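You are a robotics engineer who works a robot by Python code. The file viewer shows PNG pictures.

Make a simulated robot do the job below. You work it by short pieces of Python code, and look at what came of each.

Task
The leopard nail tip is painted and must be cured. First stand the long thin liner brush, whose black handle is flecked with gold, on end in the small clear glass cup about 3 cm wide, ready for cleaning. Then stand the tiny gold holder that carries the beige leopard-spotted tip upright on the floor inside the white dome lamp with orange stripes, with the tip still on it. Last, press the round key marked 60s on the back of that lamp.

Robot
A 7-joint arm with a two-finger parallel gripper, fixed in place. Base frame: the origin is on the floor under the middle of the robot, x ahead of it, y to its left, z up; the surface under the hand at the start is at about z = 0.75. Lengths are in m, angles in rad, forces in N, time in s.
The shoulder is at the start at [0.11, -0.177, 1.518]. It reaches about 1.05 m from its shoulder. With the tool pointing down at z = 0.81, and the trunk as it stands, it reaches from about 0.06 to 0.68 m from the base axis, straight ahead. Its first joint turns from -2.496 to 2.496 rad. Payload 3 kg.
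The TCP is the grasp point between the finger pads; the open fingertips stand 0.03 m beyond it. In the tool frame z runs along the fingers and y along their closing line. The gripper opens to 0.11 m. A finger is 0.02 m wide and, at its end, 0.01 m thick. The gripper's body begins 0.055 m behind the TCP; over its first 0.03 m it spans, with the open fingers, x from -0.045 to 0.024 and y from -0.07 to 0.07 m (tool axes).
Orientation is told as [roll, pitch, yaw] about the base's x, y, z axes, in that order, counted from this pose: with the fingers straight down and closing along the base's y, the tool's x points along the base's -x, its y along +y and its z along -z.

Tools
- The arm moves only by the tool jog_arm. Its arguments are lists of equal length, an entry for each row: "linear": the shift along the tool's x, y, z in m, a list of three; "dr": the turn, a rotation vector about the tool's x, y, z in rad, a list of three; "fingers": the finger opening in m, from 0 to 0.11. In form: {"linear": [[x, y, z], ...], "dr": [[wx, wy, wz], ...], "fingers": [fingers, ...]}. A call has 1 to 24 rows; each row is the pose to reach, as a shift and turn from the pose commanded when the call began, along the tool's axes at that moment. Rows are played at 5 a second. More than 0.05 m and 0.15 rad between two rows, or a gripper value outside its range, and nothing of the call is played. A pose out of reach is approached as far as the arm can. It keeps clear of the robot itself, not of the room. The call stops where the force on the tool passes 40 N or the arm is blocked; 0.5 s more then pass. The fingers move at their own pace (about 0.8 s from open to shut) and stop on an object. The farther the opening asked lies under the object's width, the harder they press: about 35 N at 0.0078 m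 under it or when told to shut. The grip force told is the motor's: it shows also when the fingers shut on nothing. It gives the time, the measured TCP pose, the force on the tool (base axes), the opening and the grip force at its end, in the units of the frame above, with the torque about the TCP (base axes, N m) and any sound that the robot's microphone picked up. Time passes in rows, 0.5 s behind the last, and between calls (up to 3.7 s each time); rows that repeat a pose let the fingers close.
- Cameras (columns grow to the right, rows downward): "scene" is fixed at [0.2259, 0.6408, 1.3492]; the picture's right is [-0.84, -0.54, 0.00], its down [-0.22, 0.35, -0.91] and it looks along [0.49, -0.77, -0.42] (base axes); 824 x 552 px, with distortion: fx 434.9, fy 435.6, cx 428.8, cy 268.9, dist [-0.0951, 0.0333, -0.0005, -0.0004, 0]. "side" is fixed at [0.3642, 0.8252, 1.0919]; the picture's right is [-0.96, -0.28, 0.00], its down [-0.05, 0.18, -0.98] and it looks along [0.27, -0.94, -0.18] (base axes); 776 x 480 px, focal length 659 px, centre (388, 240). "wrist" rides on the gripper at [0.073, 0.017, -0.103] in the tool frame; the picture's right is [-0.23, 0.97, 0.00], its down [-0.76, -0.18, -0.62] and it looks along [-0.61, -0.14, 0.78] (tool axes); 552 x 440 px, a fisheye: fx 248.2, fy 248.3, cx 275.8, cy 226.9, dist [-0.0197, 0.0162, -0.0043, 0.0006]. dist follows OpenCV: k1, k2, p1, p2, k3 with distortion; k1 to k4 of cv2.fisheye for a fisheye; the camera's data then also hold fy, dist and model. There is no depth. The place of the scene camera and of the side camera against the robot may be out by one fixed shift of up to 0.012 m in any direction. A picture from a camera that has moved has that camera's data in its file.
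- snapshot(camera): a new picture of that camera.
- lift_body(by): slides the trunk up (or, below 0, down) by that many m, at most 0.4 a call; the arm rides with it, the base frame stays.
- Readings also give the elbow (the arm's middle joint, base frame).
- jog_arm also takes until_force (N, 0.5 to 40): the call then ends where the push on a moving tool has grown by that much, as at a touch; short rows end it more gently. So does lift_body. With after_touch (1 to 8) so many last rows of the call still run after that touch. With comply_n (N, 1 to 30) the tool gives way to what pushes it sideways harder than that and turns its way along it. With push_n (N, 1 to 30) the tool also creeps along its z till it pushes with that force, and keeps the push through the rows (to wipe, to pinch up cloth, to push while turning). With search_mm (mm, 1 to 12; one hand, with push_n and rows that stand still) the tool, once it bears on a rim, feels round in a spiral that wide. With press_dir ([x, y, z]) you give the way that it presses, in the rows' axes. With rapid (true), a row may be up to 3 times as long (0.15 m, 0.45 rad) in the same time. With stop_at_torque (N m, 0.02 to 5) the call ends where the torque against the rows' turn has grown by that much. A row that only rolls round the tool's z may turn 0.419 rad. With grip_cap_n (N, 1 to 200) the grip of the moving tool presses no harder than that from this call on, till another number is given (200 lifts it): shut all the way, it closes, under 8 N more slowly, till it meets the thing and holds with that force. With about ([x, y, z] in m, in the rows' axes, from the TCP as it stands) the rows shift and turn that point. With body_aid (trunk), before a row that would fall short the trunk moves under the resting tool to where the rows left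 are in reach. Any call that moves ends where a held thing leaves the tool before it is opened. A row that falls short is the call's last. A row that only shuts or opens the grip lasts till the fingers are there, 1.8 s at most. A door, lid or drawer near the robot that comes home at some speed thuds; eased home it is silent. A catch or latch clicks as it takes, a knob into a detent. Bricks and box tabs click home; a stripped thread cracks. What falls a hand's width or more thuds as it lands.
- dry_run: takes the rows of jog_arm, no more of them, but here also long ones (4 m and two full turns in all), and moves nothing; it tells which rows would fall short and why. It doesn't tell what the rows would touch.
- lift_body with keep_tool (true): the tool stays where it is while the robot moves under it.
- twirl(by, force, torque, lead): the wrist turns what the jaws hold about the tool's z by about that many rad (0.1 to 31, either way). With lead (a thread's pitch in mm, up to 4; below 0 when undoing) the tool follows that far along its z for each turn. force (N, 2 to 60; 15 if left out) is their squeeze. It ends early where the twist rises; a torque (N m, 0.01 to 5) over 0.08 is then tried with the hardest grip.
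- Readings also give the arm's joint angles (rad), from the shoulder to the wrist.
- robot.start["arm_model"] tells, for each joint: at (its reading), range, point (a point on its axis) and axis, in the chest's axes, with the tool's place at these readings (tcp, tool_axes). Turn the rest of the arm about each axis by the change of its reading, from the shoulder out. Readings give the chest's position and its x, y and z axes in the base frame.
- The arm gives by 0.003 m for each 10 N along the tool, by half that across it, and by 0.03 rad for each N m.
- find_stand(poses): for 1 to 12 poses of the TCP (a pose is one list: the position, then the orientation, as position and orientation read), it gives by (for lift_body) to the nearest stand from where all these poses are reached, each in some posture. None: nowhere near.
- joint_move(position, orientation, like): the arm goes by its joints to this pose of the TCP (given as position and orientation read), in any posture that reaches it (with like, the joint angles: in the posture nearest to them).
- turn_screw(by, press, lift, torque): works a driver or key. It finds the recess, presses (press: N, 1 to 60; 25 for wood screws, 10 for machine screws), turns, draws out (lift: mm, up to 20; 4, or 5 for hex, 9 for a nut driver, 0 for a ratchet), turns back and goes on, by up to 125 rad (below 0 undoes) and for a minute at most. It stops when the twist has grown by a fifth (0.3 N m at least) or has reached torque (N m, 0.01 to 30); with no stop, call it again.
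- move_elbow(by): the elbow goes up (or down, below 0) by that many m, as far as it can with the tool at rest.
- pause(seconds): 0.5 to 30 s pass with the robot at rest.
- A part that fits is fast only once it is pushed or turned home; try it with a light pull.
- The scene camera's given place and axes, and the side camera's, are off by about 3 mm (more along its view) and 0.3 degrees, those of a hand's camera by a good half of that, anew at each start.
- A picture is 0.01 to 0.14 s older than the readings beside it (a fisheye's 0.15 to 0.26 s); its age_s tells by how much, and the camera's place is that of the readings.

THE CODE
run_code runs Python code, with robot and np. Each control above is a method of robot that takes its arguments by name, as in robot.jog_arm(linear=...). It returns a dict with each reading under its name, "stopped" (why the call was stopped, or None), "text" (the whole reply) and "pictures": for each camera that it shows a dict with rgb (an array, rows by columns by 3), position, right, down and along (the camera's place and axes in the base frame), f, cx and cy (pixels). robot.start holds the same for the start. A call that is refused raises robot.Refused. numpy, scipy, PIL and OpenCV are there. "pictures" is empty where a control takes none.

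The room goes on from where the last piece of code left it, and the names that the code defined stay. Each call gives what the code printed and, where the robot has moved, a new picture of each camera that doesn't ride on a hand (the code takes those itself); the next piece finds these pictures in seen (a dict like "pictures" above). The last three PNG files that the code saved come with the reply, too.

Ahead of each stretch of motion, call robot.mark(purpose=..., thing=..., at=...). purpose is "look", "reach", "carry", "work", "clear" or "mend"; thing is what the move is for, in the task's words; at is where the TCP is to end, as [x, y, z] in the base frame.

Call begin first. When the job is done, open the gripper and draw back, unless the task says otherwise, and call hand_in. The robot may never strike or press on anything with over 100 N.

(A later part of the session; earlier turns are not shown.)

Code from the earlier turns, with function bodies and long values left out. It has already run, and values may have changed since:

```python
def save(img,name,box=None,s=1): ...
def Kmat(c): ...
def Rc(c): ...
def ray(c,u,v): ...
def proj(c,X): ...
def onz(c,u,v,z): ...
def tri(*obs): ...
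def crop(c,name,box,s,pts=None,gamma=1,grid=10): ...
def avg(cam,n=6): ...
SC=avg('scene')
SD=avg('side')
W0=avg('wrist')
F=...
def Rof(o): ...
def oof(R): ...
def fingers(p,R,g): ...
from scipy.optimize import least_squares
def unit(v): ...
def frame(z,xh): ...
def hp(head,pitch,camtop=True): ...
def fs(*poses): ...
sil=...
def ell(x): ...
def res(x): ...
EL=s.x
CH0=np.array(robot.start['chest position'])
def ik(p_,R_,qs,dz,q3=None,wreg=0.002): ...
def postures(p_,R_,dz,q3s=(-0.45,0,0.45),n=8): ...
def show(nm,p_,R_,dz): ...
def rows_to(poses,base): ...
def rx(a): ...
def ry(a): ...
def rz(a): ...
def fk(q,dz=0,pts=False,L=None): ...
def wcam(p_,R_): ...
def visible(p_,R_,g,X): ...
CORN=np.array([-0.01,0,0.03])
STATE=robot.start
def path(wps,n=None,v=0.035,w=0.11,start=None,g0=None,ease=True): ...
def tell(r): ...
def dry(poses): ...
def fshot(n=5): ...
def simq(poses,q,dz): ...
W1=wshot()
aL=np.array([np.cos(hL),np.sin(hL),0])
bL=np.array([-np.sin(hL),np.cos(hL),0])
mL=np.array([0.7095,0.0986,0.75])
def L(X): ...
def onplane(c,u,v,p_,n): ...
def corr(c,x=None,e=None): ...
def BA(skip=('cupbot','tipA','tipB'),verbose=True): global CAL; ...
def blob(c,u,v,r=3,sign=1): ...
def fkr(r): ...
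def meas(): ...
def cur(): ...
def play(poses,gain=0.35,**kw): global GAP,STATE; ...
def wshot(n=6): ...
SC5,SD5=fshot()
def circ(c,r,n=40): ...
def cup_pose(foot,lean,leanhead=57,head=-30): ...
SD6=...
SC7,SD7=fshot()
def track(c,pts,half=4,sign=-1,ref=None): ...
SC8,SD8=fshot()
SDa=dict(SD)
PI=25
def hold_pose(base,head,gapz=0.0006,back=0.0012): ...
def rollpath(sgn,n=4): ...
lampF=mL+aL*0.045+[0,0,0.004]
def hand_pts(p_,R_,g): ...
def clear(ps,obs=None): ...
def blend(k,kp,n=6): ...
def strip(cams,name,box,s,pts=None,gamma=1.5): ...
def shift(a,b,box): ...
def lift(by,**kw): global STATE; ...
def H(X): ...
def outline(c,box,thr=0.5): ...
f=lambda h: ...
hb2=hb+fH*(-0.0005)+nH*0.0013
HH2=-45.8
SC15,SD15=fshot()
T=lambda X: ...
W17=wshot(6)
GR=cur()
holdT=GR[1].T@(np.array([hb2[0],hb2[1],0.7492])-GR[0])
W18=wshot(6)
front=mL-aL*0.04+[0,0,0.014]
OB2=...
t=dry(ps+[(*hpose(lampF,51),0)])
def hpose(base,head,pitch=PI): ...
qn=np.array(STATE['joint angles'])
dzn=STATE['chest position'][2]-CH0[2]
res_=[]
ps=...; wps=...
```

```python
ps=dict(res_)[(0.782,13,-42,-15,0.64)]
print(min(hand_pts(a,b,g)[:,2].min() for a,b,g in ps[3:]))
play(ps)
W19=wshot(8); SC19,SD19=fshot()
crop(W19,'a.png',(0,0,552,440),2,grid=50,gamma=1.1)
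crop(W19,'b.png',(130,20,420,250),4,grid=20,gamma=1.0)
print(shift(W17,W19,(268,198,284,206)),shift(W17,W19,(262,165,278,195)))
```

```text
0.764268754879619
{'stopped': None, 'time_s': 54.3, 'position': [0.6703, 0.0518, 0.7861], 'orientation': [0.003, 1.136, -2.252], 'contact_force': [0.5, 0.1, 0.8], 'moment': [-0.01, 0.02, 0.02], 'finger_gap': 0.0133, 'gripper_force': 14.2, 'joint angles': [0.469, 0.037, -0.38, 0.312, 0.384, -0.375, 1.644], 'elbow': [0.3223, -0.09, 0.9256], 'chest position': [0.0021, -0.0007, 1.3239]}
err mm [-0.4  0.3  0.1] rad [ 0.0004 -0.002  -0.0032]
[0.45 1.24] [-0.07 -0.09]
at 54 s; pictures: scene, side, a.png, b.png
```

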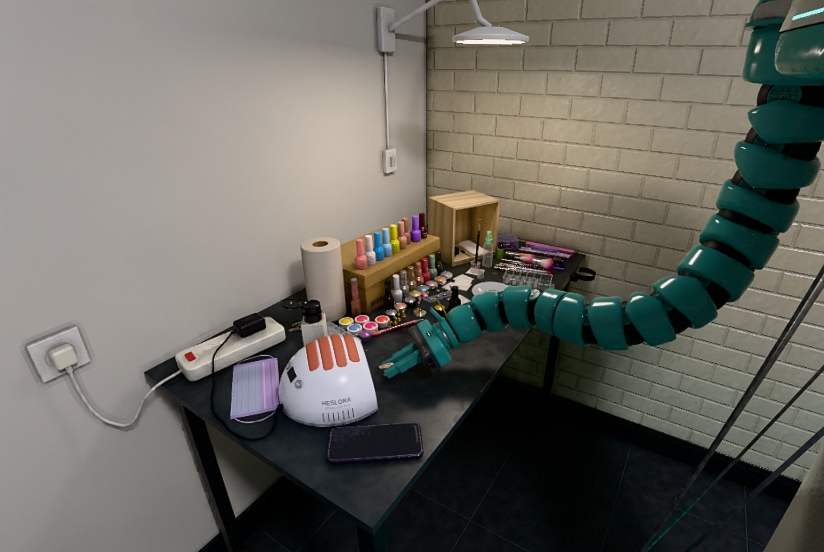

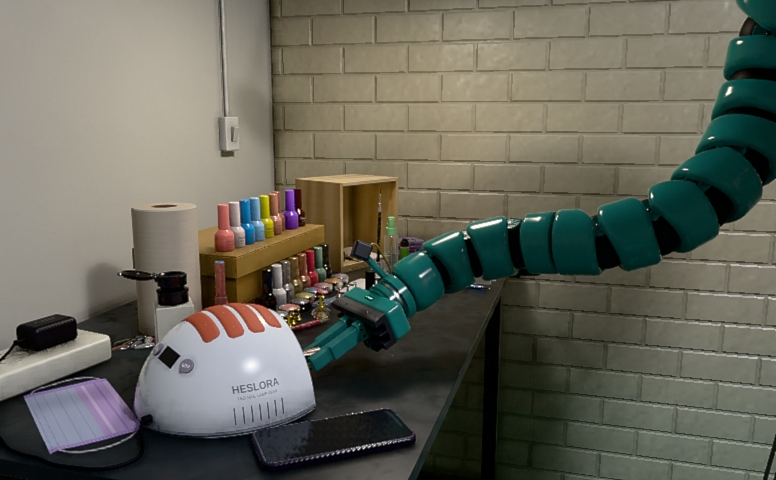

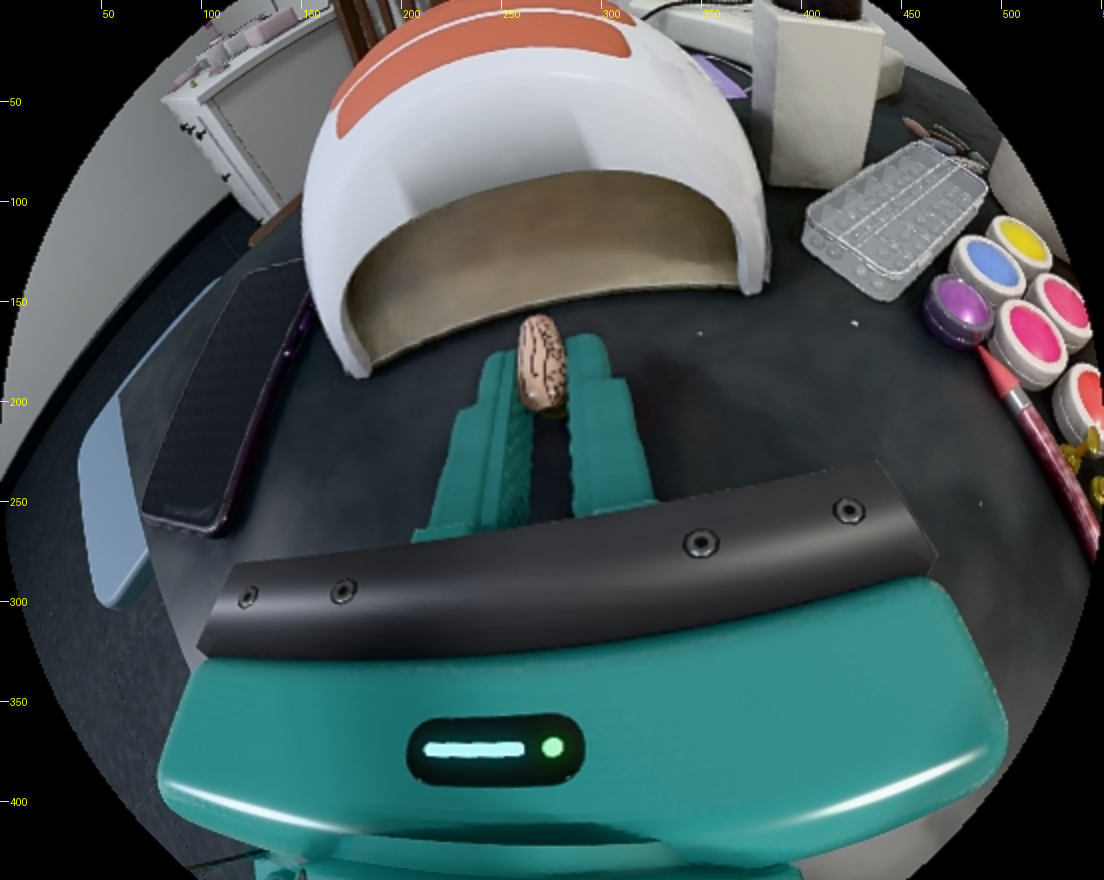

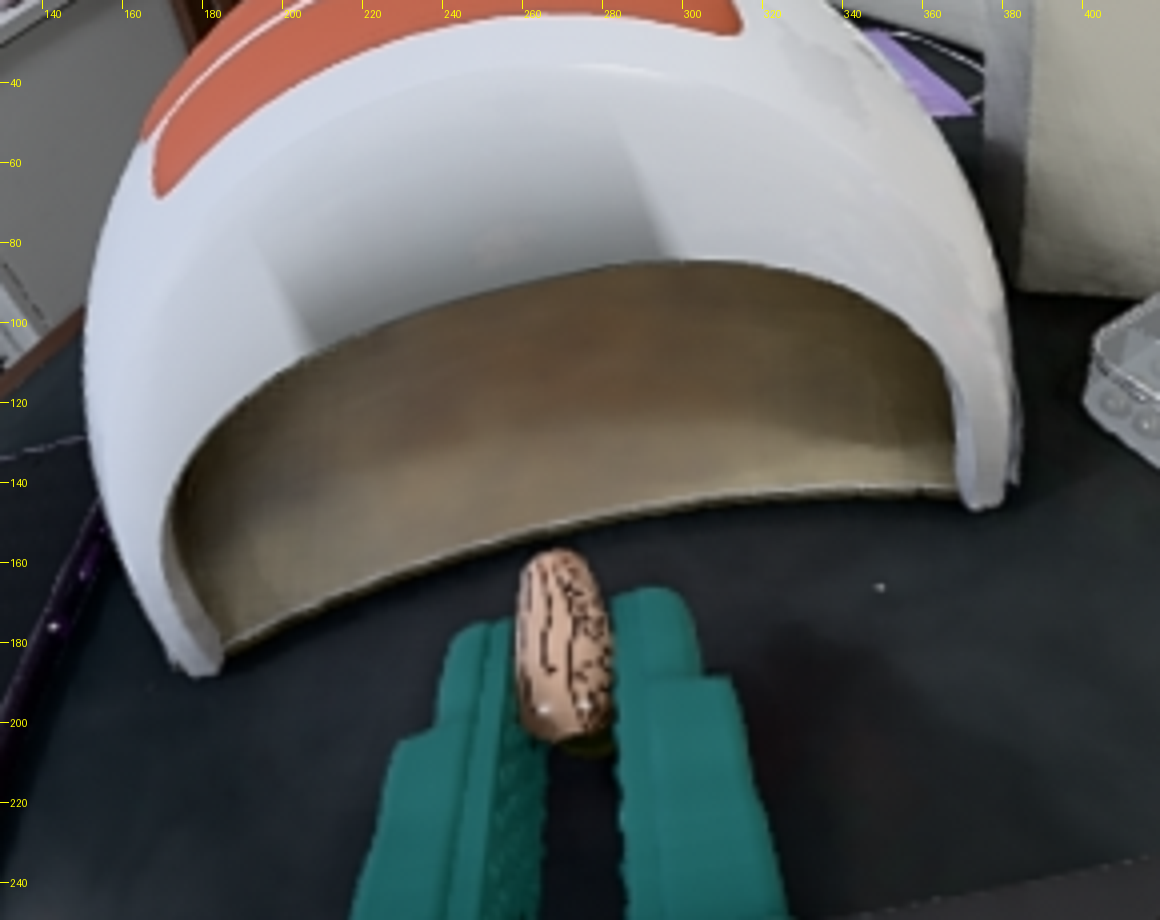

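```python
F['archL']=[(W19,208.5,108.3),(W1,409,195)]
F['archR']=[(W19,298,84.7),(W1,378.5,213)]
F['speck3']=[blob(W19,349.3,166.2)]
F['speck4']=[blob(W19,427,161),blob(SC,366,350)]
F['lampFL']=[(W19,185,185),(W1,417.3,160.3)]
F['s1c']=[(W19,169,68.5),(W1,428.5,208.2),(W0,307.5,56)]
F['s1d']=[(W19,314.5,27),(W1,378,237.5),(W0,281,103.5)]
del F['speck3']
PT=BA(verbose=['archL','archR','speck4','lampFL','s1c','s1d','corner_near','key60'])
for k in ['archL','archR','speck4','lampFL','s1c','s1d','corner_near']: print(k,np.round(L(PT[k])*1000,1))
w19=corr(W19); w1=corr(W1); w0=corr(W0)
for uv in [(185.5,181.5),(220,164.5),(260,151.3),(300,144),(340,141.3),(368,141.5)]: print('floor top edge',[np.round(L(onz(w19,*uv,z))*1000,1) for z in (0.7525,0.7545)])
for uv in [(347,204.5),(380,191),(400,177),(417,163)]: print('floor edge W1',[np.round(L(onz(w1,*uv,z))*1000,1) for z in (0.7525,0.7545)])
print('feet',[np.round(L(onz(w19,*uv,0.7495))*1000,1) for uv in [(180,188.5),(375,147)]])
for uv in [(228,100),(250,92.5),(275,86.7)]: print('arch',[np.round(L(onplane(w19,*uv,mL+aL*d,aL))*1000,1) for d in (0,0.005,0.01,0.015)])
for uv in [(395,204)]: print('arch W1',[np.round(L(onplane(w1,*uv,mL+aL*d,aL))*1000,1) for d in (0,0.005,0.01,0.015)])
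for uv in [(290,60),(283,74),(276,87)]: print('front W0',[np.round(L(onz(w0,*uv,z))*1000,1) for z in (0.81,0.82,0.84)])
crop(SD19,'a.png',(270,280,420,410),7,gamma=1.3)
crop(SC19,'b.png',(340,305,460,415),8,gamma=1.3)
```

```text
[[-0.0025 -0.0015 -0.0065]
 [ 0.0004 -0.001  -0.0014]
 [-0.0008  0.0029 -0.0052]
 [-0.0011  0.0006  0.0002]
 [-0.0017  0.0034  0.0003]
 [ 0.0001  0.0007  0.0015]
 [ 0.0003 -0.0004 -0.0008]]
[[-0.0002 -0.0001  0.0001 -0.0009 -0.0019 -0.0007]
 [ 0.0004 -0.0004  0.002  -0.0001 -0.0011 -0.001 ]
 [-0.0002  0.0009 -0.0004 -0.0003 -0.0001  0.0017]
 [ 0.0008 -0.0001 -0.0001 -0.0002 -0.0004  0.0007]
 [-0.0002 -0.0001  0.0003 -0.0037  0.0007  0.0007]
 [-0.0002  0.0013 -0.0005  0.0008  0.0007  0.0007]
 [-0.0001 -0.0002  0.0005 -0.0001  0.     -0.0011]
 [ 0.0001 -0.0002 -0.0006 -0.0006  0.0005 -0.0003]]
0.6181596586341963
key60 [0.7567 0.2365 0.8218] [[0.3, -0.1], [0.0, 0.2], [0.3, 0.2]]
corner_near [0.6441 0.1501 0.7544] [[0.2, -0.3], [-0.2, 0.1], [0.7, -0.9], [-1.0, 0.4]]
archL [0.6904 0.1217 0.8129] [[0.0, -0.0], [0.0, -0.0]]
archR [0.7333 0.0861 0.814 ] [[-0.1, 0.0], [-0.0, 0.0]]
speck4 [0.7987 0.0126 0.7394] [[-0.1, 0.2], [-0.0, -0.1]]
lampFL [0.65   0.1462 0.7544] [[-0.1, 0.5], [0.0, 0.3]]
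s1c [0.6881 0.1449 0.8423] [[0.9, -0.1], [0.5, 0.0], [-0.2, -0.1]]
s1d [0.7571 0.0884 0.8433] [[-0.2, 0.1], [0.1, -0.1], [-0.1, 0.2]]
archL [ 5.9 29.3 62.9]
archR [  5.2 -26.3  64. ]
speck4 [ -10.7 -123.4  -10.6]
lampFL [-0.5 76.2  4.4]
s1c [22.6 45.8 92.3]
s1d [ 22.  -43.4  93.3]
corner_near [-1.1 83.3  4.4]
floor top edge [array([ 5.4, 77.4,  2.5]), array([ 3.6, 76.1,  4.5])]
floor top edge [array([13.8, 45.8,  2.5]), array([11.9, 44.9,  4.5])]
floor top edge [array([17.6, 11.5,  2.5]), array([15.5, 11.1,  4.5])]
floor top edge [array([ 16.3, -20.8,   2.5]), array([ 14.3, -20.8,   4.5])]
floor top edge [array([ 11.6, -52.1,   2.5]), array([  9.7, -51.6,   4.5])]
floor top edge [array([  6.9, -73.8,   2.5]), array([  5.1, -73. ,   4.5])]
floor edge W1 [array([  3. , -70.9,   2.5]), array([  1.7, -70.6,   4.5])]
floor edge W1 [array([14.2, -8.3,  2.5]), array([12.8, -8.2,  4.5])]
floor edge W1 [array([10.8, 35.3,  2.5]), array([ 9.4, 35.1,  4.5])]
floor edge W1 [array([ 4.6, 74.2,  2.5]), array([ 3.3, 73.8,  4.5])]
feet [array([ 2.1, 84.2, -0.5]), array([  2.8, -78.7,  -0.5])]
arch [array([ 0. , 14.5, 68.1]), array([ 5. , 15.7, 65.1]), array([10. , 17. , 62.1]), array([15. , 18.3, 59. ])]
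arch [array([ 0. ,  1.1, 69.1]), array([ 5. ,  1.8, 66.1]), array([10. ,  2.5, 63.1]), array([15. ,  3.3, 60.1])]
arch [array([ -0. , -13.3,  69. ]), array([  5. , -13.1,  66. ]), array([ 10. , -12.9,  63. ]), array([ 15. , -12.8,  60. ])]
arch W1 [array([ 0. ,  3.1, 71.7]), array([ 5. ,  3.1, 65.5]), array([10. ,  3.2, 59.3]), array([15. ,  3.3, 53.1])]
front W0 [array([ 4. , 28.3, 60. ]), array([ 3.6, 28. , 70. ]), array([ 2.6, 27.5, 90. ])]
front W0 [array([ 4.8,  0.8, 60. ]), array([ 4.3,  1.2, 70. ]), array([ 3.4,  2. , 90. ])]
front W0 [array([  4.5, -25.1,  60. ]), array([  4.1, -24.1,  70. ]), array([  3.1, -22.2,  90. ])]
at 54 s; pictures: a.png, b.png
```

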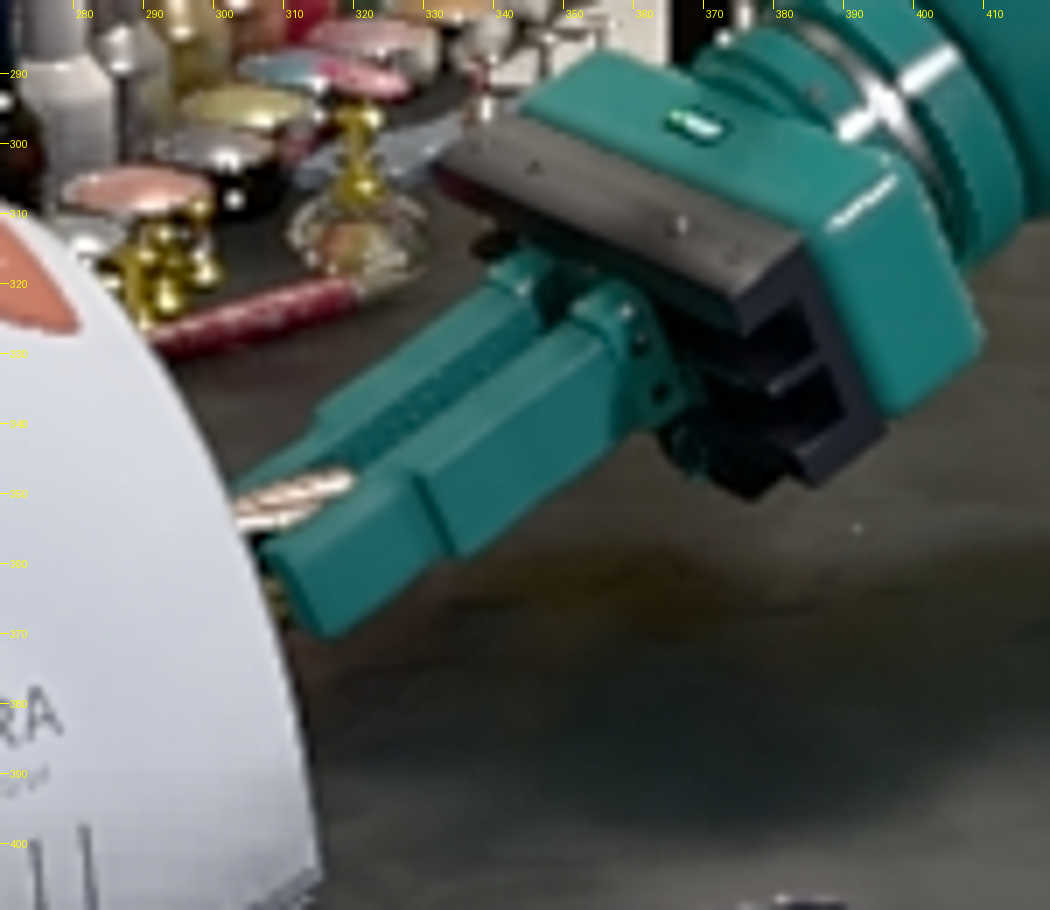

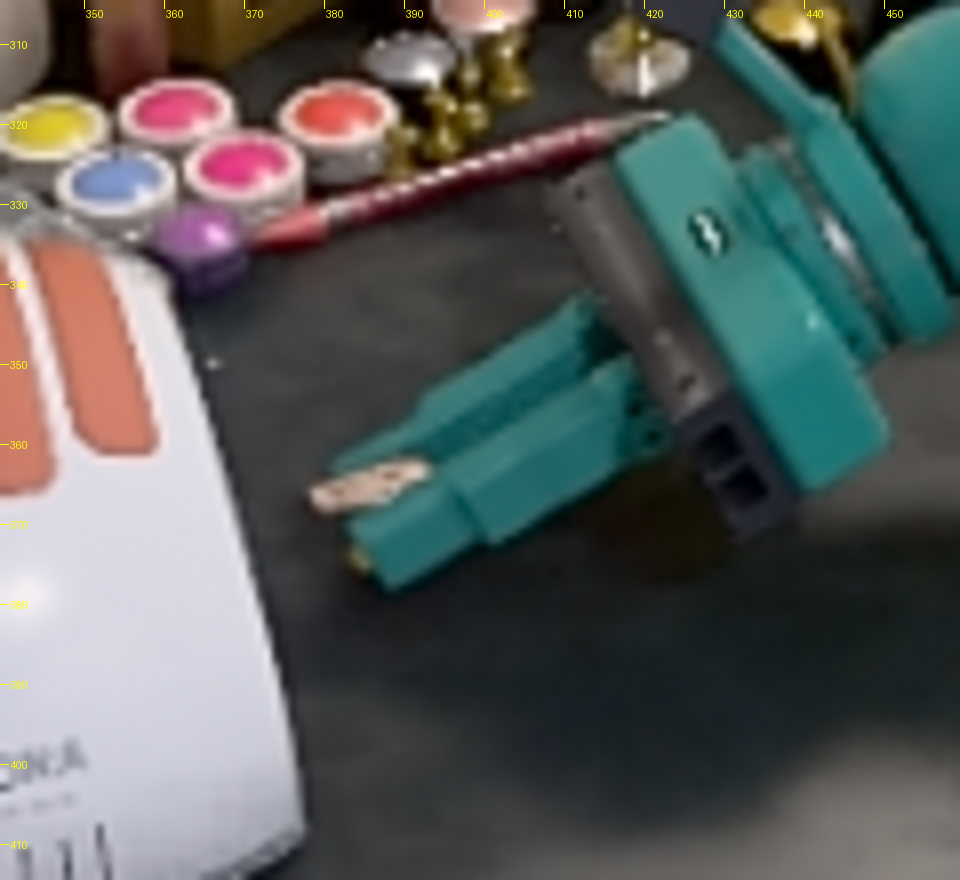

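```python
del F['speck4']
tgt=mL+aL*0.053+bL*0.002
ps=path([(*hpose(tgt+[0,0,0.0105],51),0)],n=14)
print(dry(ps+[(*hpose(tgt,51),0)]))
robot.mark(purpose='carry',thing='gold holder with the leopard tip into the lamp',at=hpose(tgt+[0,0,0.005],51)[0].tolist())
r=play(ps,until_force=4.0)
if not r['stopped']:
    ps=[(*hpose(tgt+[0,0,0.0105-0.0006*i],51),0) for i in range(1,24)]
    r=play(ps,until_force=1.5)
print('holder',np.round(L(cur()[0]+cur()[1]@holdT)*1000,1),np.round(L(meas()[0]+meas()[1]@holdT)*1000,1))
W20=wshot(6); SC20,SD20=fshot(3)
crop(W20,'a.png',(0,0,552,440),2,grid=50,gamma=1.1)
crop(SD20,'b.png',(250,240,420,410),6,gamma=1.3)
crop(SC20,'c.png',(330,290,450,415),8,gamma=1.3)
```

```text
every row is in reach
{'stopped': None, 'time_s': 59.0, 'position': [0.7275, 0.1254, 0.7839], 'orientation': [0.005, 1.136, -2.25], 'contact_force': [0.6, 0.6, 0.0], 'moment': [0.01, 0.0, -0.03], 'finger_gap': 0.0133, 'gripper_force': 13.5, 'joint angles': [0.51, 0.155, -0.405, 0.133, 0.508, -0.215, 1.628], 'elbow': [0.3988, -0.0966, 0.9531], 'chest position': [0.0027, -0.0015, 1.3237]}
err mm [-0.1  0.4  1.4] rad [-0.0001 -0.0026 -0.0031]
{'stopped': "stopped in row 13: the force on the tool changed by as much as was asked; the commanded pose now lies on the row's line, as far along as the tool got", 'time_s': 62.2, 'position': [0.7267, 0.1248, 0.7771], 'orientation': [0.005, 1.136, -2.25], 'contact_force': [0.1, -0.6, 0.0], 'moment': [0.0, -0.02, -0.02], 'finger_gap': 0.0133, 'gripper_force': 14.1, 'joint angles': [0.503, 0.166, -0.394, 0.117, 0.572, -0.204, 1.588], 'elbow': [0.3994, -0.1, 0.9524], 'chest position': [0.0028, -0.0015, 1.3236]}
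err mm [-0.9 -0.2  8.4] rad [-0.0001 -0.0026 -0.0031]
holder [52.7  2.2  5.1] [52.3  2.5  5.1]
at 62 s; pictures: scene, side, a.png, b.png, c.png
```

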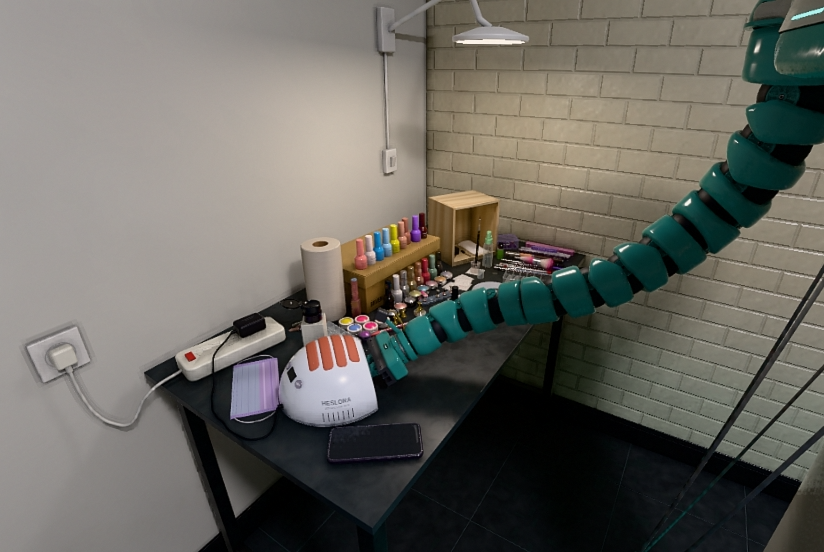

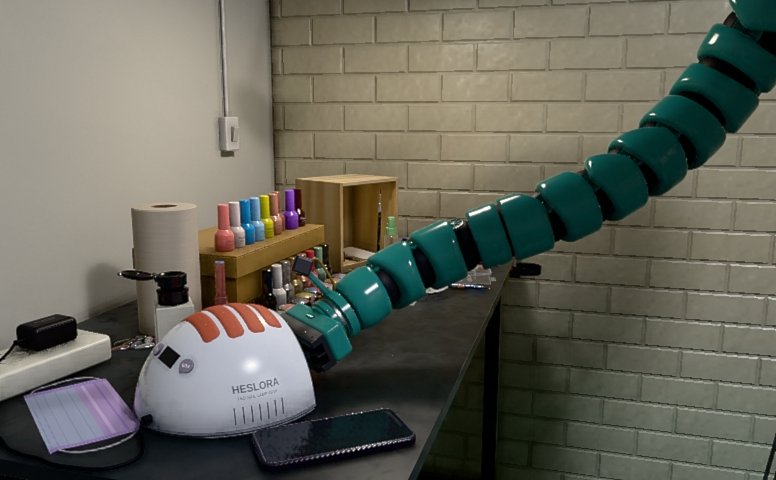

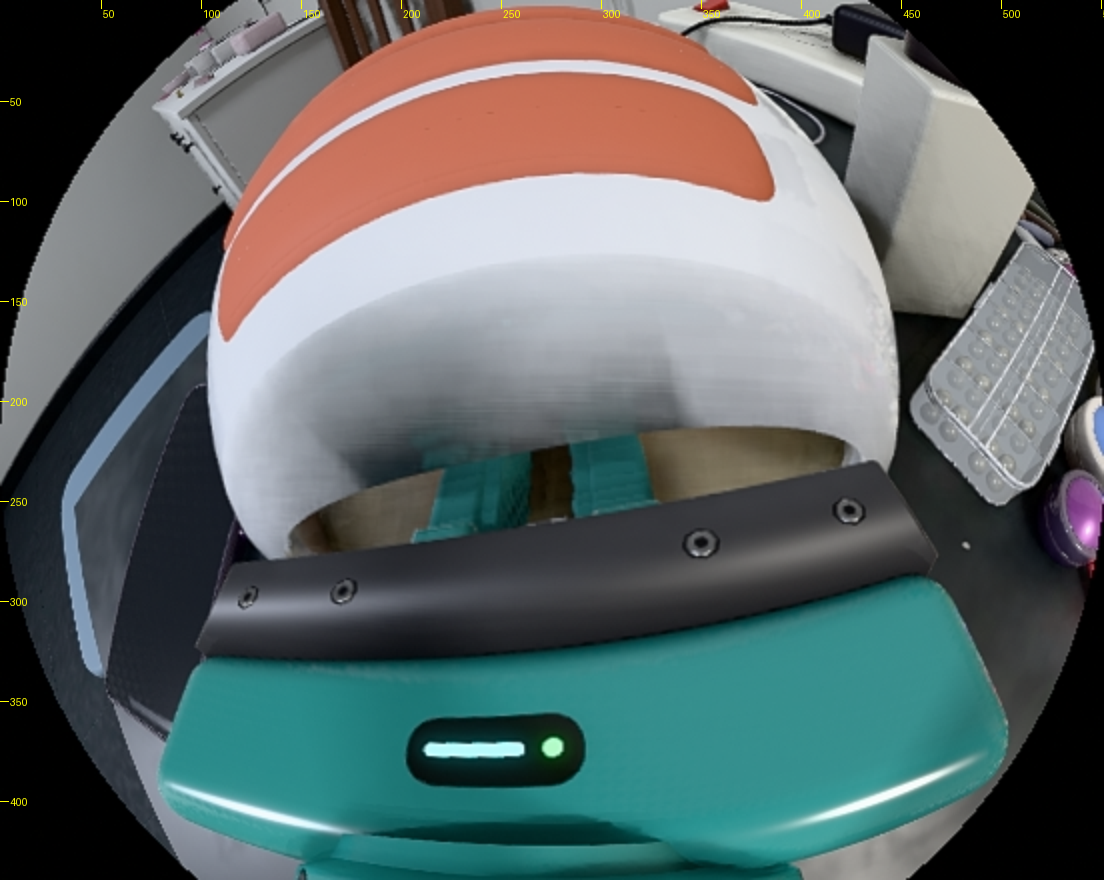

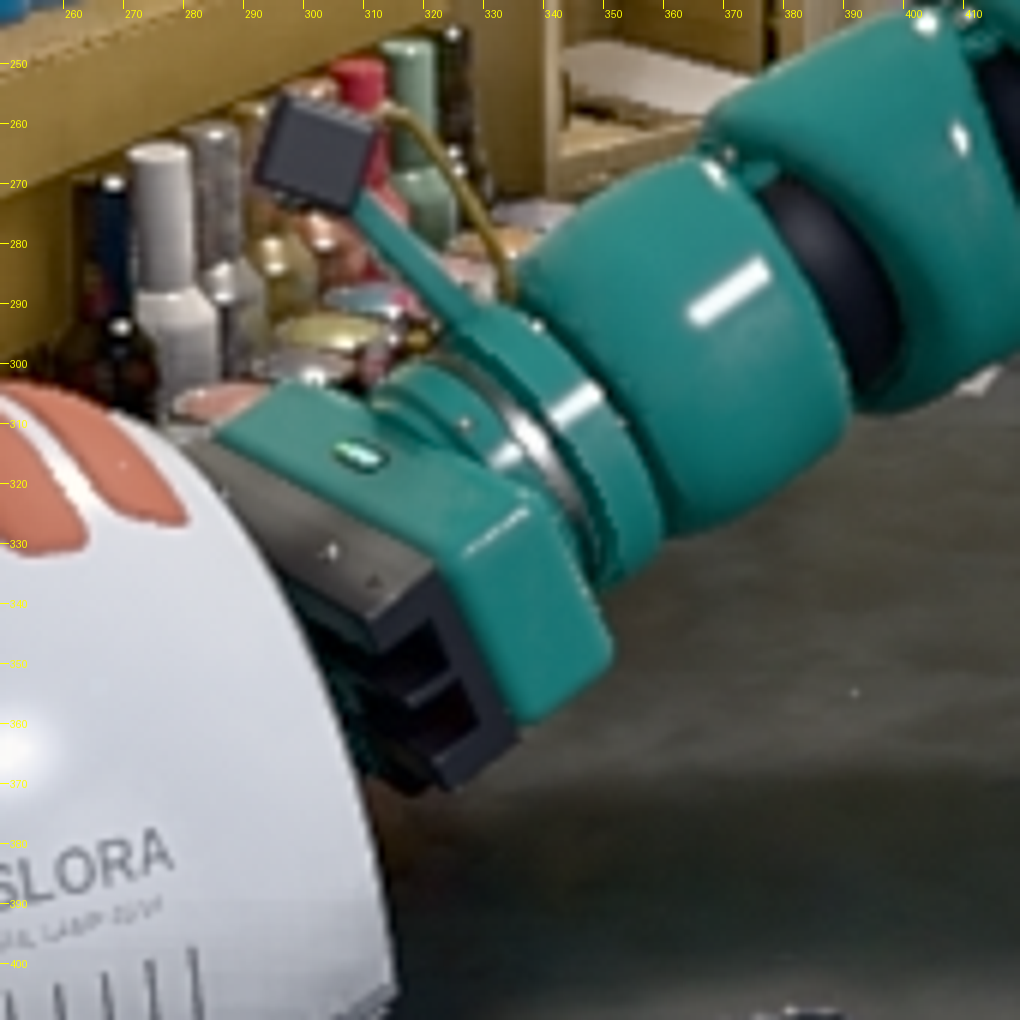

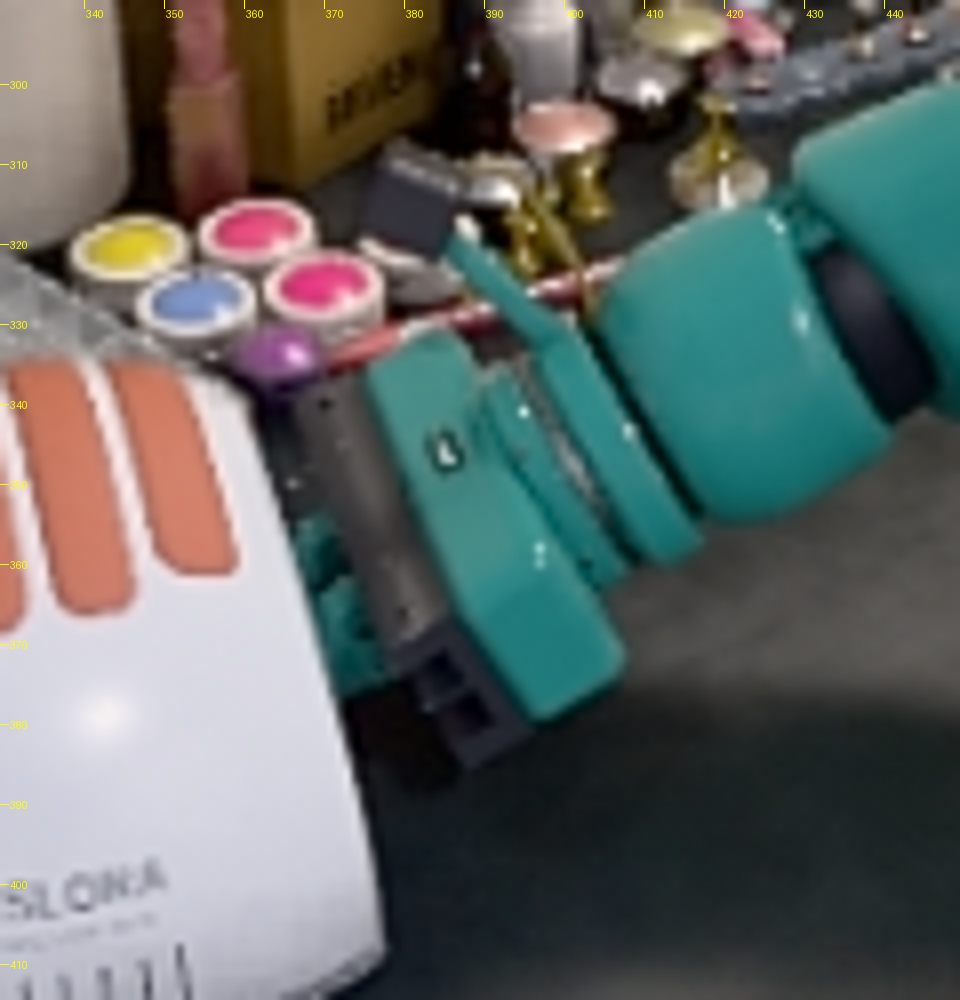

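```python
c_=cur(); d=np.array([0,0,-0.0003]); out=c_[0]-aL*0.085+[0,0,0.008]
robot.mark(purpose='clear',thing='gold holder with the leopard tip',at=out.tolist())
ps=[(c_[0]+d,c_[1],0.0),(c_[0]+d,c_[1],0.0),(c_[0]+d,c_[1],0.0175),(c_[0]+d,c_[1],0.021),(c_[0]+d,c_[1],0.026),(c_[0],c_[1],0.032),(c_[0]+[0,0,0.001],c_[1],0.032)]
ps+=path([(c_[0]-aL*0.012+[0,0,0.003],c_[1],0.032),(out,c_[1],0.032)],n=10,start=(c_[0]+[0,0,0.001],c_[1]),g0=0.032)
print([np.round(L(a+b@CORN)*1000,1).tolist() for a,b,g in ps[6:]])
t=dry(ps); print(t)
if t.startswith('every'):
    play(ps)
    W21=wshot(8)
    crop(W21,'a.png',(0,0,552,440),2,grid=50,gamma=1.1)
    u,v=proj(corr(W21),tgt+[0,0,0.015])[0].astype(int)
    crop(W21,'b.png',(u-35,v-35,u+35,v+35),14,proj(corr(W21),circ(tgt+[0,0,0.006],0.0066,16)),gamma=1.6,grid=5)
```

```text
[[54.7, 2.7, 6.4], [52.4, 2.7, 6.8], [45.7, 2.7, 7.9], [35.0, 2.7, 9.4], [23.7, 2.7, 10.7], [12.4, 2.7, 11.6], [1.0, 2.7, 12.3], [-10.4, 2.7, 12.8], [-21.2, 2.7, 13.1], [-28.1, 2.7, 13.3], [-30.3, 2.7, 13.4]]
every row is in reach
{'stopped': None, 'time_s': 66.5, 'position': [0.6748, 0.0593, 0.783], 'orientation': [-0.009, 1.134, -2.26], 'contact_force': [0.3, -0.2, 0.1], 'moment': [-0.03, -0.01, 0.0], 'finger_gap': 0.0323, 'gripper_force': 0.1, 'joint angles': [0.483, 0.042, -0.389, 0.3, 0.37, -0.367, 1.639], 'elbow': [0.3239, -0.0859, 0.9283], 'chest position': [0.0023, -0.0015, 1.3237]}
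err mm [ 1.   0.4 -2.1] rad [ 0.002   0.0032 -0.0004]
at 67 s; pictures: scene, side, a.png, b.png
```

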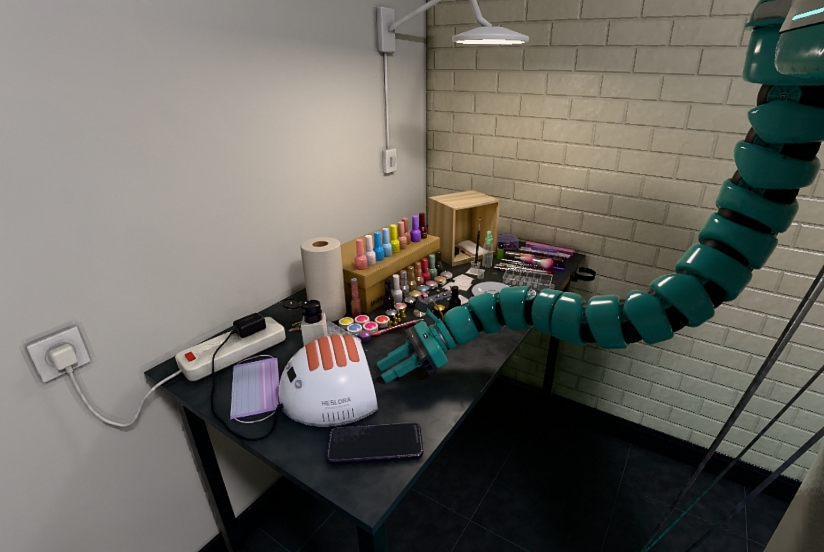

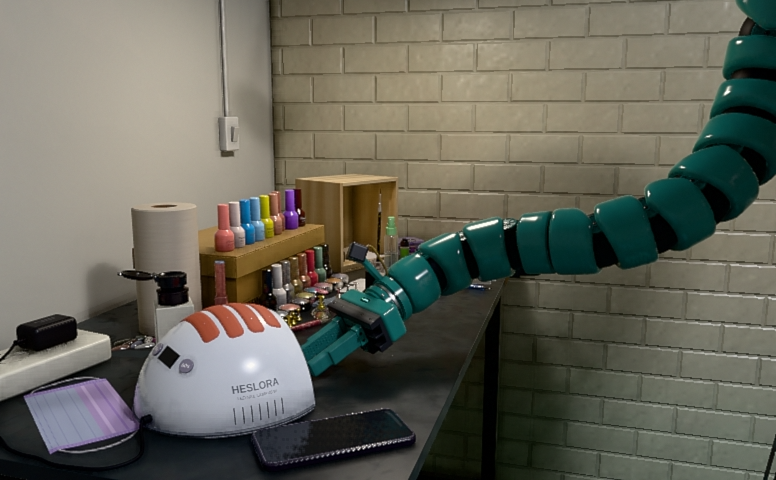

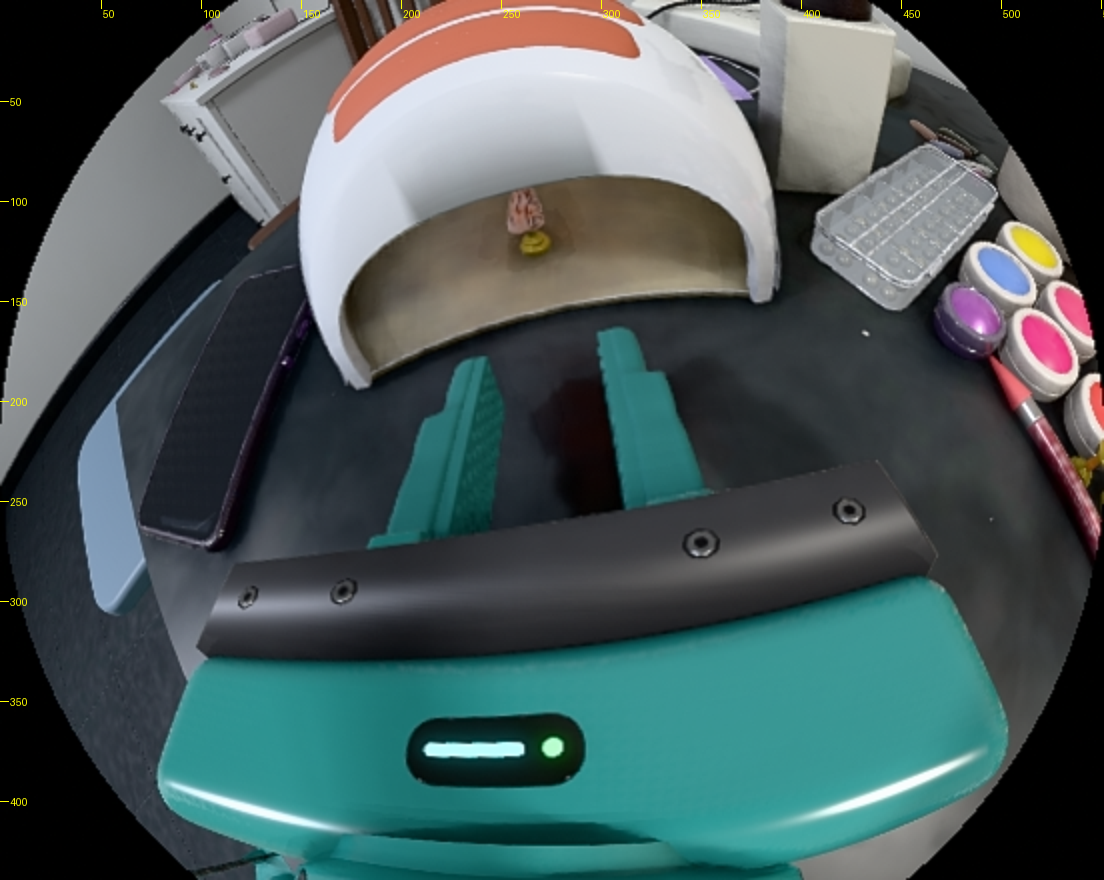

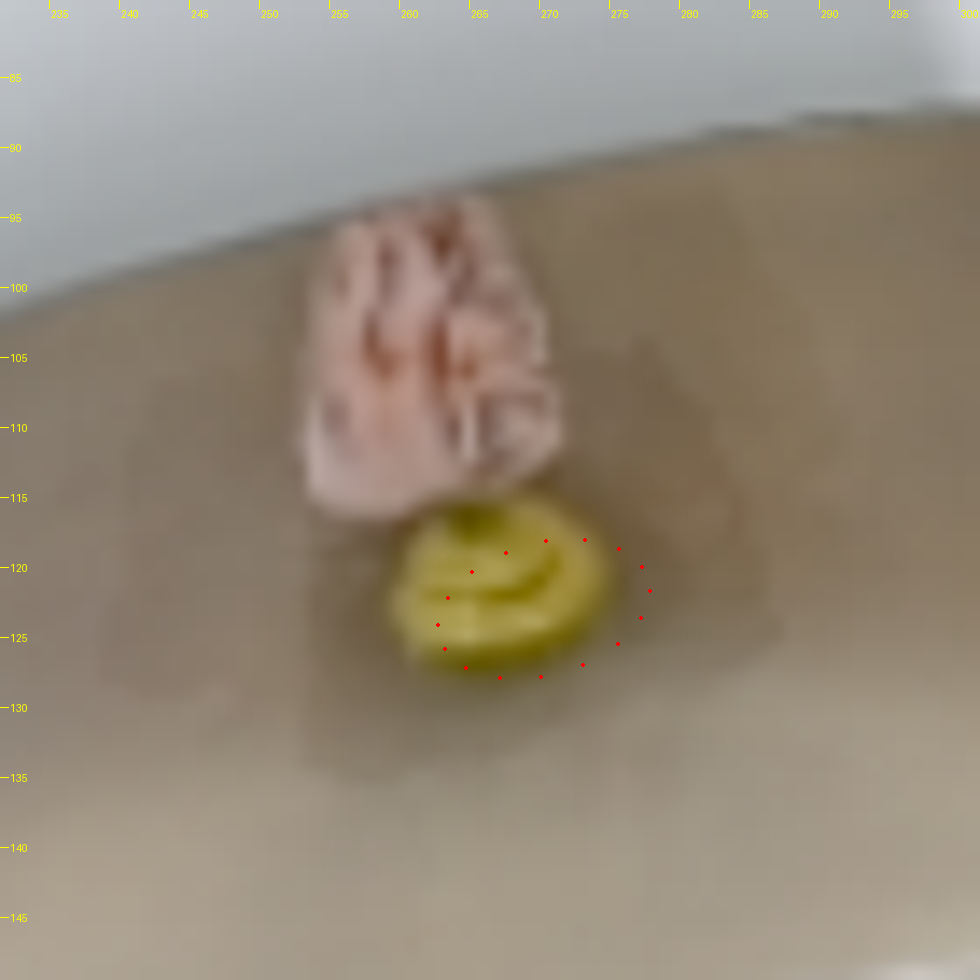

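```python
SDa['rgb']=np.mean([c['rgb'] for c in (SD,SD5,SD6,SD7,SD8,SD15)],0)
crop(SDa,'a.png',(148,336,198,378),22,gamma=0.8,grid=5)
PT=BA(verbose=['key60','keyB'])
sc,sd,w0=corr(SC),corr(SD),corr(W0)
sil=[({'scene':sc,'side':sd,'wrist':w0}[c['name']],u,v) for c,u,v in sil]
surf=[PT[k] for k in ['disp_top_near','disp_top_far','disp_bot_near','disp_bot_far','s1','s2','s3','s4','s1c','s1d']]
s=least_squares(res,EL); EL=s.x; ec,eR,eax=ell(EL); K=PT['key60']
q=eR.T@(K-ec); nK=unit(eR@(q/eax**2)); print(EL,nK,np.linalg.norm(q/eax))
def dome_clear(P):
    q=(np.atleast_2d(P)-ec)@eR; r_=np.linalg.norm(q/eax,axis=1); return (r_-1)*np.linalg.norm(q,axis=1)/r_
TIPV=np.array([[x,y,0.03] for x in(-.0095,.0095) for y in(-.0085,.0085)])
def key_pose(R_,off):
    nt=R_.T@nK; v=TIPV[np.argmin(TIPV@nt)]; return K+nK*off-R_@v,R_
def body_pts(p_,R_):
    pts=[[x,y,z] for x in(-.01,.01) for y in(-.014,.014) for z in np.linspace(0,-.05,6)]
    pts+=[[x,y,z] for x in np.linspace(-.026,.026,3) for y in np.linspace(-.066,.066,9) for z in(-.055,-.08,-.105)]+[[-.046,y,z] for y in(-.02,0,.02) for z in(-.058,-.1)]
    return p_+np.array(pts)@R_.T
qn=np.array(STATE['joint angles']); dzn=STATE['chest position'][2]-CH0[2]
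for drop in (0.15,0.2):
  for head,pitch in ((-15,32),(-22,32),(-28,32),(-22,40),(-28,25),(-35,22)):
    for roll in (0,-30):
        R_=hp(head,pitch)@rz(np.radians(roll)); p_,_=key_pose(R_,0.0); pr,_=key_pose(R_,0.025)
        q,e=ik(pr,R_,np.array([-0.7,0.35,0,0.1,1.2,0.3,1.3]),dzn-drop)
        print(drop,head,pitch,roll,'n in tool',np.round(R_.T@nK,2),'clr',dome_clear(body_pts(p_,R_)).min().round(3),np.round(q,2),round(e,4),visible(pr,R_,0,K),dry([(cur()[0]+[-0.03,0.03,0.15],hp(30,28),0),(pr+[0,0,drop],R_,0),(p_+[0,0,drop]-0.004*nK,R_,0)])[:90])
```

```text
[[-0.0026 -0.0014 -0.0065]
 [ 0.0004 -0.001  -0.0014]
 [-0.0008  0.0031 -0.0051]
 [-0.0011  0.0006  0.0001]
 [-0.0017  0.0035  0.0004]
 [ 0.0001  0.0007  0.0015]
 [ 0.0003 -0.0003 -0.0009]]
[[-0.0002 -0.0001  0.0001 -0.001  -0.0019 -0.0007]
 [ 0.0005 -0.0004  0.002  -0.     -0.0011 -0.0011]
 [-0.0002  0.0009 -0.0004 -0.0003 -0.0001  0.0017]
 [ 0.0008 -0.0001 -0.0001 -0.0002 -0.0004  0.0007]
 [-0.0002 -0.0001  0.0003 -0.0037  0.0007  0.0007]
 [-0.0002  0.0013 -0.0005  0.0008  0.0007  0.0007]
 [-0.0001 -0.0002  0.0005 -0.0001  0.     -0.0011]
 [ 0.0001 -0.0002 -0.0005 -0.0007  0.0003 -0.0002]]
0.6209628784406344
key60 [0.7566 0.2365 0.8218] [[0.3, -0.1], [0.0, 0.2], [0.3, 0.2]]
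keyB [0.8077 0.2137 0.8268] [[0.1, -0.3], [-0.1, 0.4], [0.1, -0.1]]
[0.751  0.1517 0.7488 0.8756 0.1132 0.1043 0.1155] [-0.0099  0.7906  0.6122] 0.9991868645240557
0.15 -15 32 0 n in tool [ 0.41 -0.76 -0.51] clr 0.014 [-0.67  0.4  -0.16  0.12  2.07  0.45  1.27] 0.0 (319, 193) would fall short: row 2, 3 (row 2: joint 3, 7 at its end (1 is at the shoulder); short by 
0.15 -15 32 -30 n in tool [ 0.73 -0.46 -0.51] clr 0.015 [-0.63  0.41 -0.19  0.1   2.05  0.45  0.8 ] 0.0 (310, 204) would fall short: row 2, 3 (row 2: joint 3, 7 at its end (1 is at the shoulder); short by 
0.15 -22 32 0 n in tool [ 0.36 -0.73 -0.58] clr 0.016 [-0.86  0.49 -0.04 -0.02  2.1   0.42  1.57] 0.0033 (317, 190) would fall short: row 2, 3 (row 2: joint 3, 7 at its end (1 is at the shoulder); short by 
0.15 -22 32 -30 n in tool [ 0.67 -0.45 -0.58] clr 0.017 [-0.86  0.49 -0.04 -0.02  2.1   0.42  1.06] 0.0061 (309, 201) would fall short: row 2, 3 (row 2: joint 3, 7 at its end (1 is at the shoulder); short by 
0.15 -28 32 0 n in tool [ 0.32 -0.69 -0.65] clr 0.018 [-0.86  0.5  -0.04 -0.02  2.11  0.44  1.62] 0.0209 (316, 188) would fall short: row 2, 3 (row 2: joint 3, 7 at its end (1 is at the shoulder); short by 
0.15 -28 32 -30 n in tool [ 0.62 -0.44 -0.65] clr 0.019 [-0.87  0.49 -0.04 -0.02  2.1   0.44  1.11] 0.024 (308, 199) would fall short: row 2, 3 (row 2: joint 7 at its end (1 is at the shoulder); short by 0.1
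0.15 -22 40 0 n in tool [ 0.27 -0.73 -0.63] clr 0.017 [-0.83  0.51 -0.03 -0.01  2.27  0.43  1.45] 0.0048 (317, 187) would fall short: row 2, 3 (row 2: joint 3, 7 at its end (1 is at the shoulder); short by 
0.15 -22 40 -30 n in tool [ 0.6  -0.5  -0.63] clr 0.018 [-0.83  0.51 -0.03 -0.01  2.26  0.42  0.94] 0.0071 (310, 198) would fall short: row 2, 3 (row 2: joint 7 at its end (1 is at the shoulder); short by 0.1
0.15 -28 25 0 n in tool [ 0.39 -0.69 -0.6 ] clr 0.017 [-0.89  0.48 -0.04 -0.02  1.97  0.44  1.71] 0.0233 (316, 191) would fall short: row 2, 3 (row 2: joint 3, 7 at its end (1 is at the shoulder); short by 
0.15 -28 25 -30 n in tool [ 0.69 -0.4  -0.6 ] clr 0.018 [-0.89  0.48 -0.04 -0.02  1.97  0.44  1.19] 0.0267 (307, 202) would fall short: row 2, 3 (row 2: joint 3, 7 at its end (1 is at the shoulder); short by 
0.15 -35 22 0 n in tool [ 0.39 -0.64 -0.66] clr 0.019 [-0.9   0.48 -0.04 -0.02  1.94  0.47  1.78] 0.0475 (314, 191) would fall short: row 2, 3 (row 2: joint 3, 7 at its end (1 is at the shoulder); short by 
0.15 -35 22 -30 n in tool [ 0.66 -0.36 -0.66] clr 0.02 [-0.9   0.48 -0.04 -0.02  1.94  0.47  1.26] 0.0512 (306, 200) would fall short: row 2, 3 (row 2: joint 3, 7 at its end (1 is at the shoulder); short by 
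0.2 -15 32 0 n in tool [ 0.41 -0.76 -0.51] clr 0.014 [-0.65  0.41 -0.18  0.15  2.08  0.48  1.16] 0.0 (319, 193) would fall short: row 2, 3 (row 2: joint 3, 7 at its end (1 is at the shoulder); short by 
0.2 -15 32 -30 n in tool [ 0.73 -0.46 -0.51] clr 0.015 [-0.6   0.42 -0.22  0.13  2.06  0.48  0.68] 0.0 (310, 204) would fall short: row 2, 3 (row 2: joint 3, 7 at its end (1 is at the shoulder); short by 
0.2 -22 32 0 n in tool [ 0.36 -0.73 -0.58] clr 0.016 [-0.83  0.48 -0.06  0.05  2.14  0.47  1.38] 0.0 (317, 190) would fall short: row 2, 3 (row 2: joint 3, 7 at its end (1 is at the shoulder); short by 
0.2 -22 32 -30 n in tool [ 0.67 -0.45 -0.58] clr 0.017 [-0.84  0.49 -0.06  0.02  2.13  0.46  0.92] 0.0001 (309, 201) would fall short: row 2, 3 (row 2: joint 7 at its end (1 is at the shoulder); short by 0.1
0.2 -28 32 0 n in tool [ 0.32 -0.69 -0.65] clr 0.018 [-0.87  0.52 -0.04 -0.02  2.12  0.46  1.56] 0.0142 (316, 188) would fall short: row 2, 3 (row 2: joint 3, 7 at its end (1 is at the shoulder); short by 
0.2 -28 32 -30 n in tool [ 0.62 -0.44 -0.65] clr 0.019 [-0.87  0.52 -0.04 -0.02  2.12  0.46  1.04] 0.017 (308, 199) would fall short: row 2, 3 (row 2: joint 3, 7 at its end (1 is at the shoulder); short by 
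0.2 -22 40 0 n in tool [ 0.27 -0.73 -0.63] clr 0.017 [-0.83  0.52 -0.03  0.02  2.29  0.46  1.35] 0.0002 (317, 187) would fall short: row 2, 3 (row 2: joint 3, 7 at its end (1 is at the shoulder); short by 
0.2 -22 40 -30 n in tool [ 0.6  -0.5  -0.63] clr 0.018 [-0.83  0.53 -0.03 -0.01  2.29  0.45  0.88] 0.0017 (310, 198) would fall short: row 2, 3 (row 2: joint 7 at its end (1 is at the shoulder); short by 0.1
0.2 -28 25 0 n in tool [ 0.39 -0.69 -0.6 ] clr 0.017 [-0.89  0.51 -0.04 -0.02  1.99  0.46  1.64] 0.015 (316, 191) would fall short: row 2, 3 (row 2: joint 3, 7 at its end (1 is at the shoulder); short by 
0.2 -28 25 -30 n in tool [ 0.69 -0.4  -0.6 ] clr 0.018 [-0.89  0.51 -0.04 -0.02  1.99  0.46  1.13] 0.0182 (307, 202) would fall short: row 2, 3 (row 2: joint 3, 7 at its end (1 is at the shoulder); short by 
0.2 -35 22 0 n in tool [ 0.39 -0.64 -0.66] clr 0.019 [-0.9   0.5  -0.04 -0.02  1.95  0.49  1.72] 0.0389 (314, 191) would fall short: row 2, 3 (row 2: joint 3, 7 at its end (1 is at the shoulder); short by 
0.2 -35 22 -30 n in tool [ 0.66 -0.36 -0.66] clr 0.02 [-0.9   0.5  -0.04 -0.02  1.95  0.48  1.2 ] 0.0424 (306, 200) would fall short: row 2, 3 (row 2: joint 3, 7 at its end (1 is at the shoulder); short by
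at 67 s; pictures: scene, side, a.png
```

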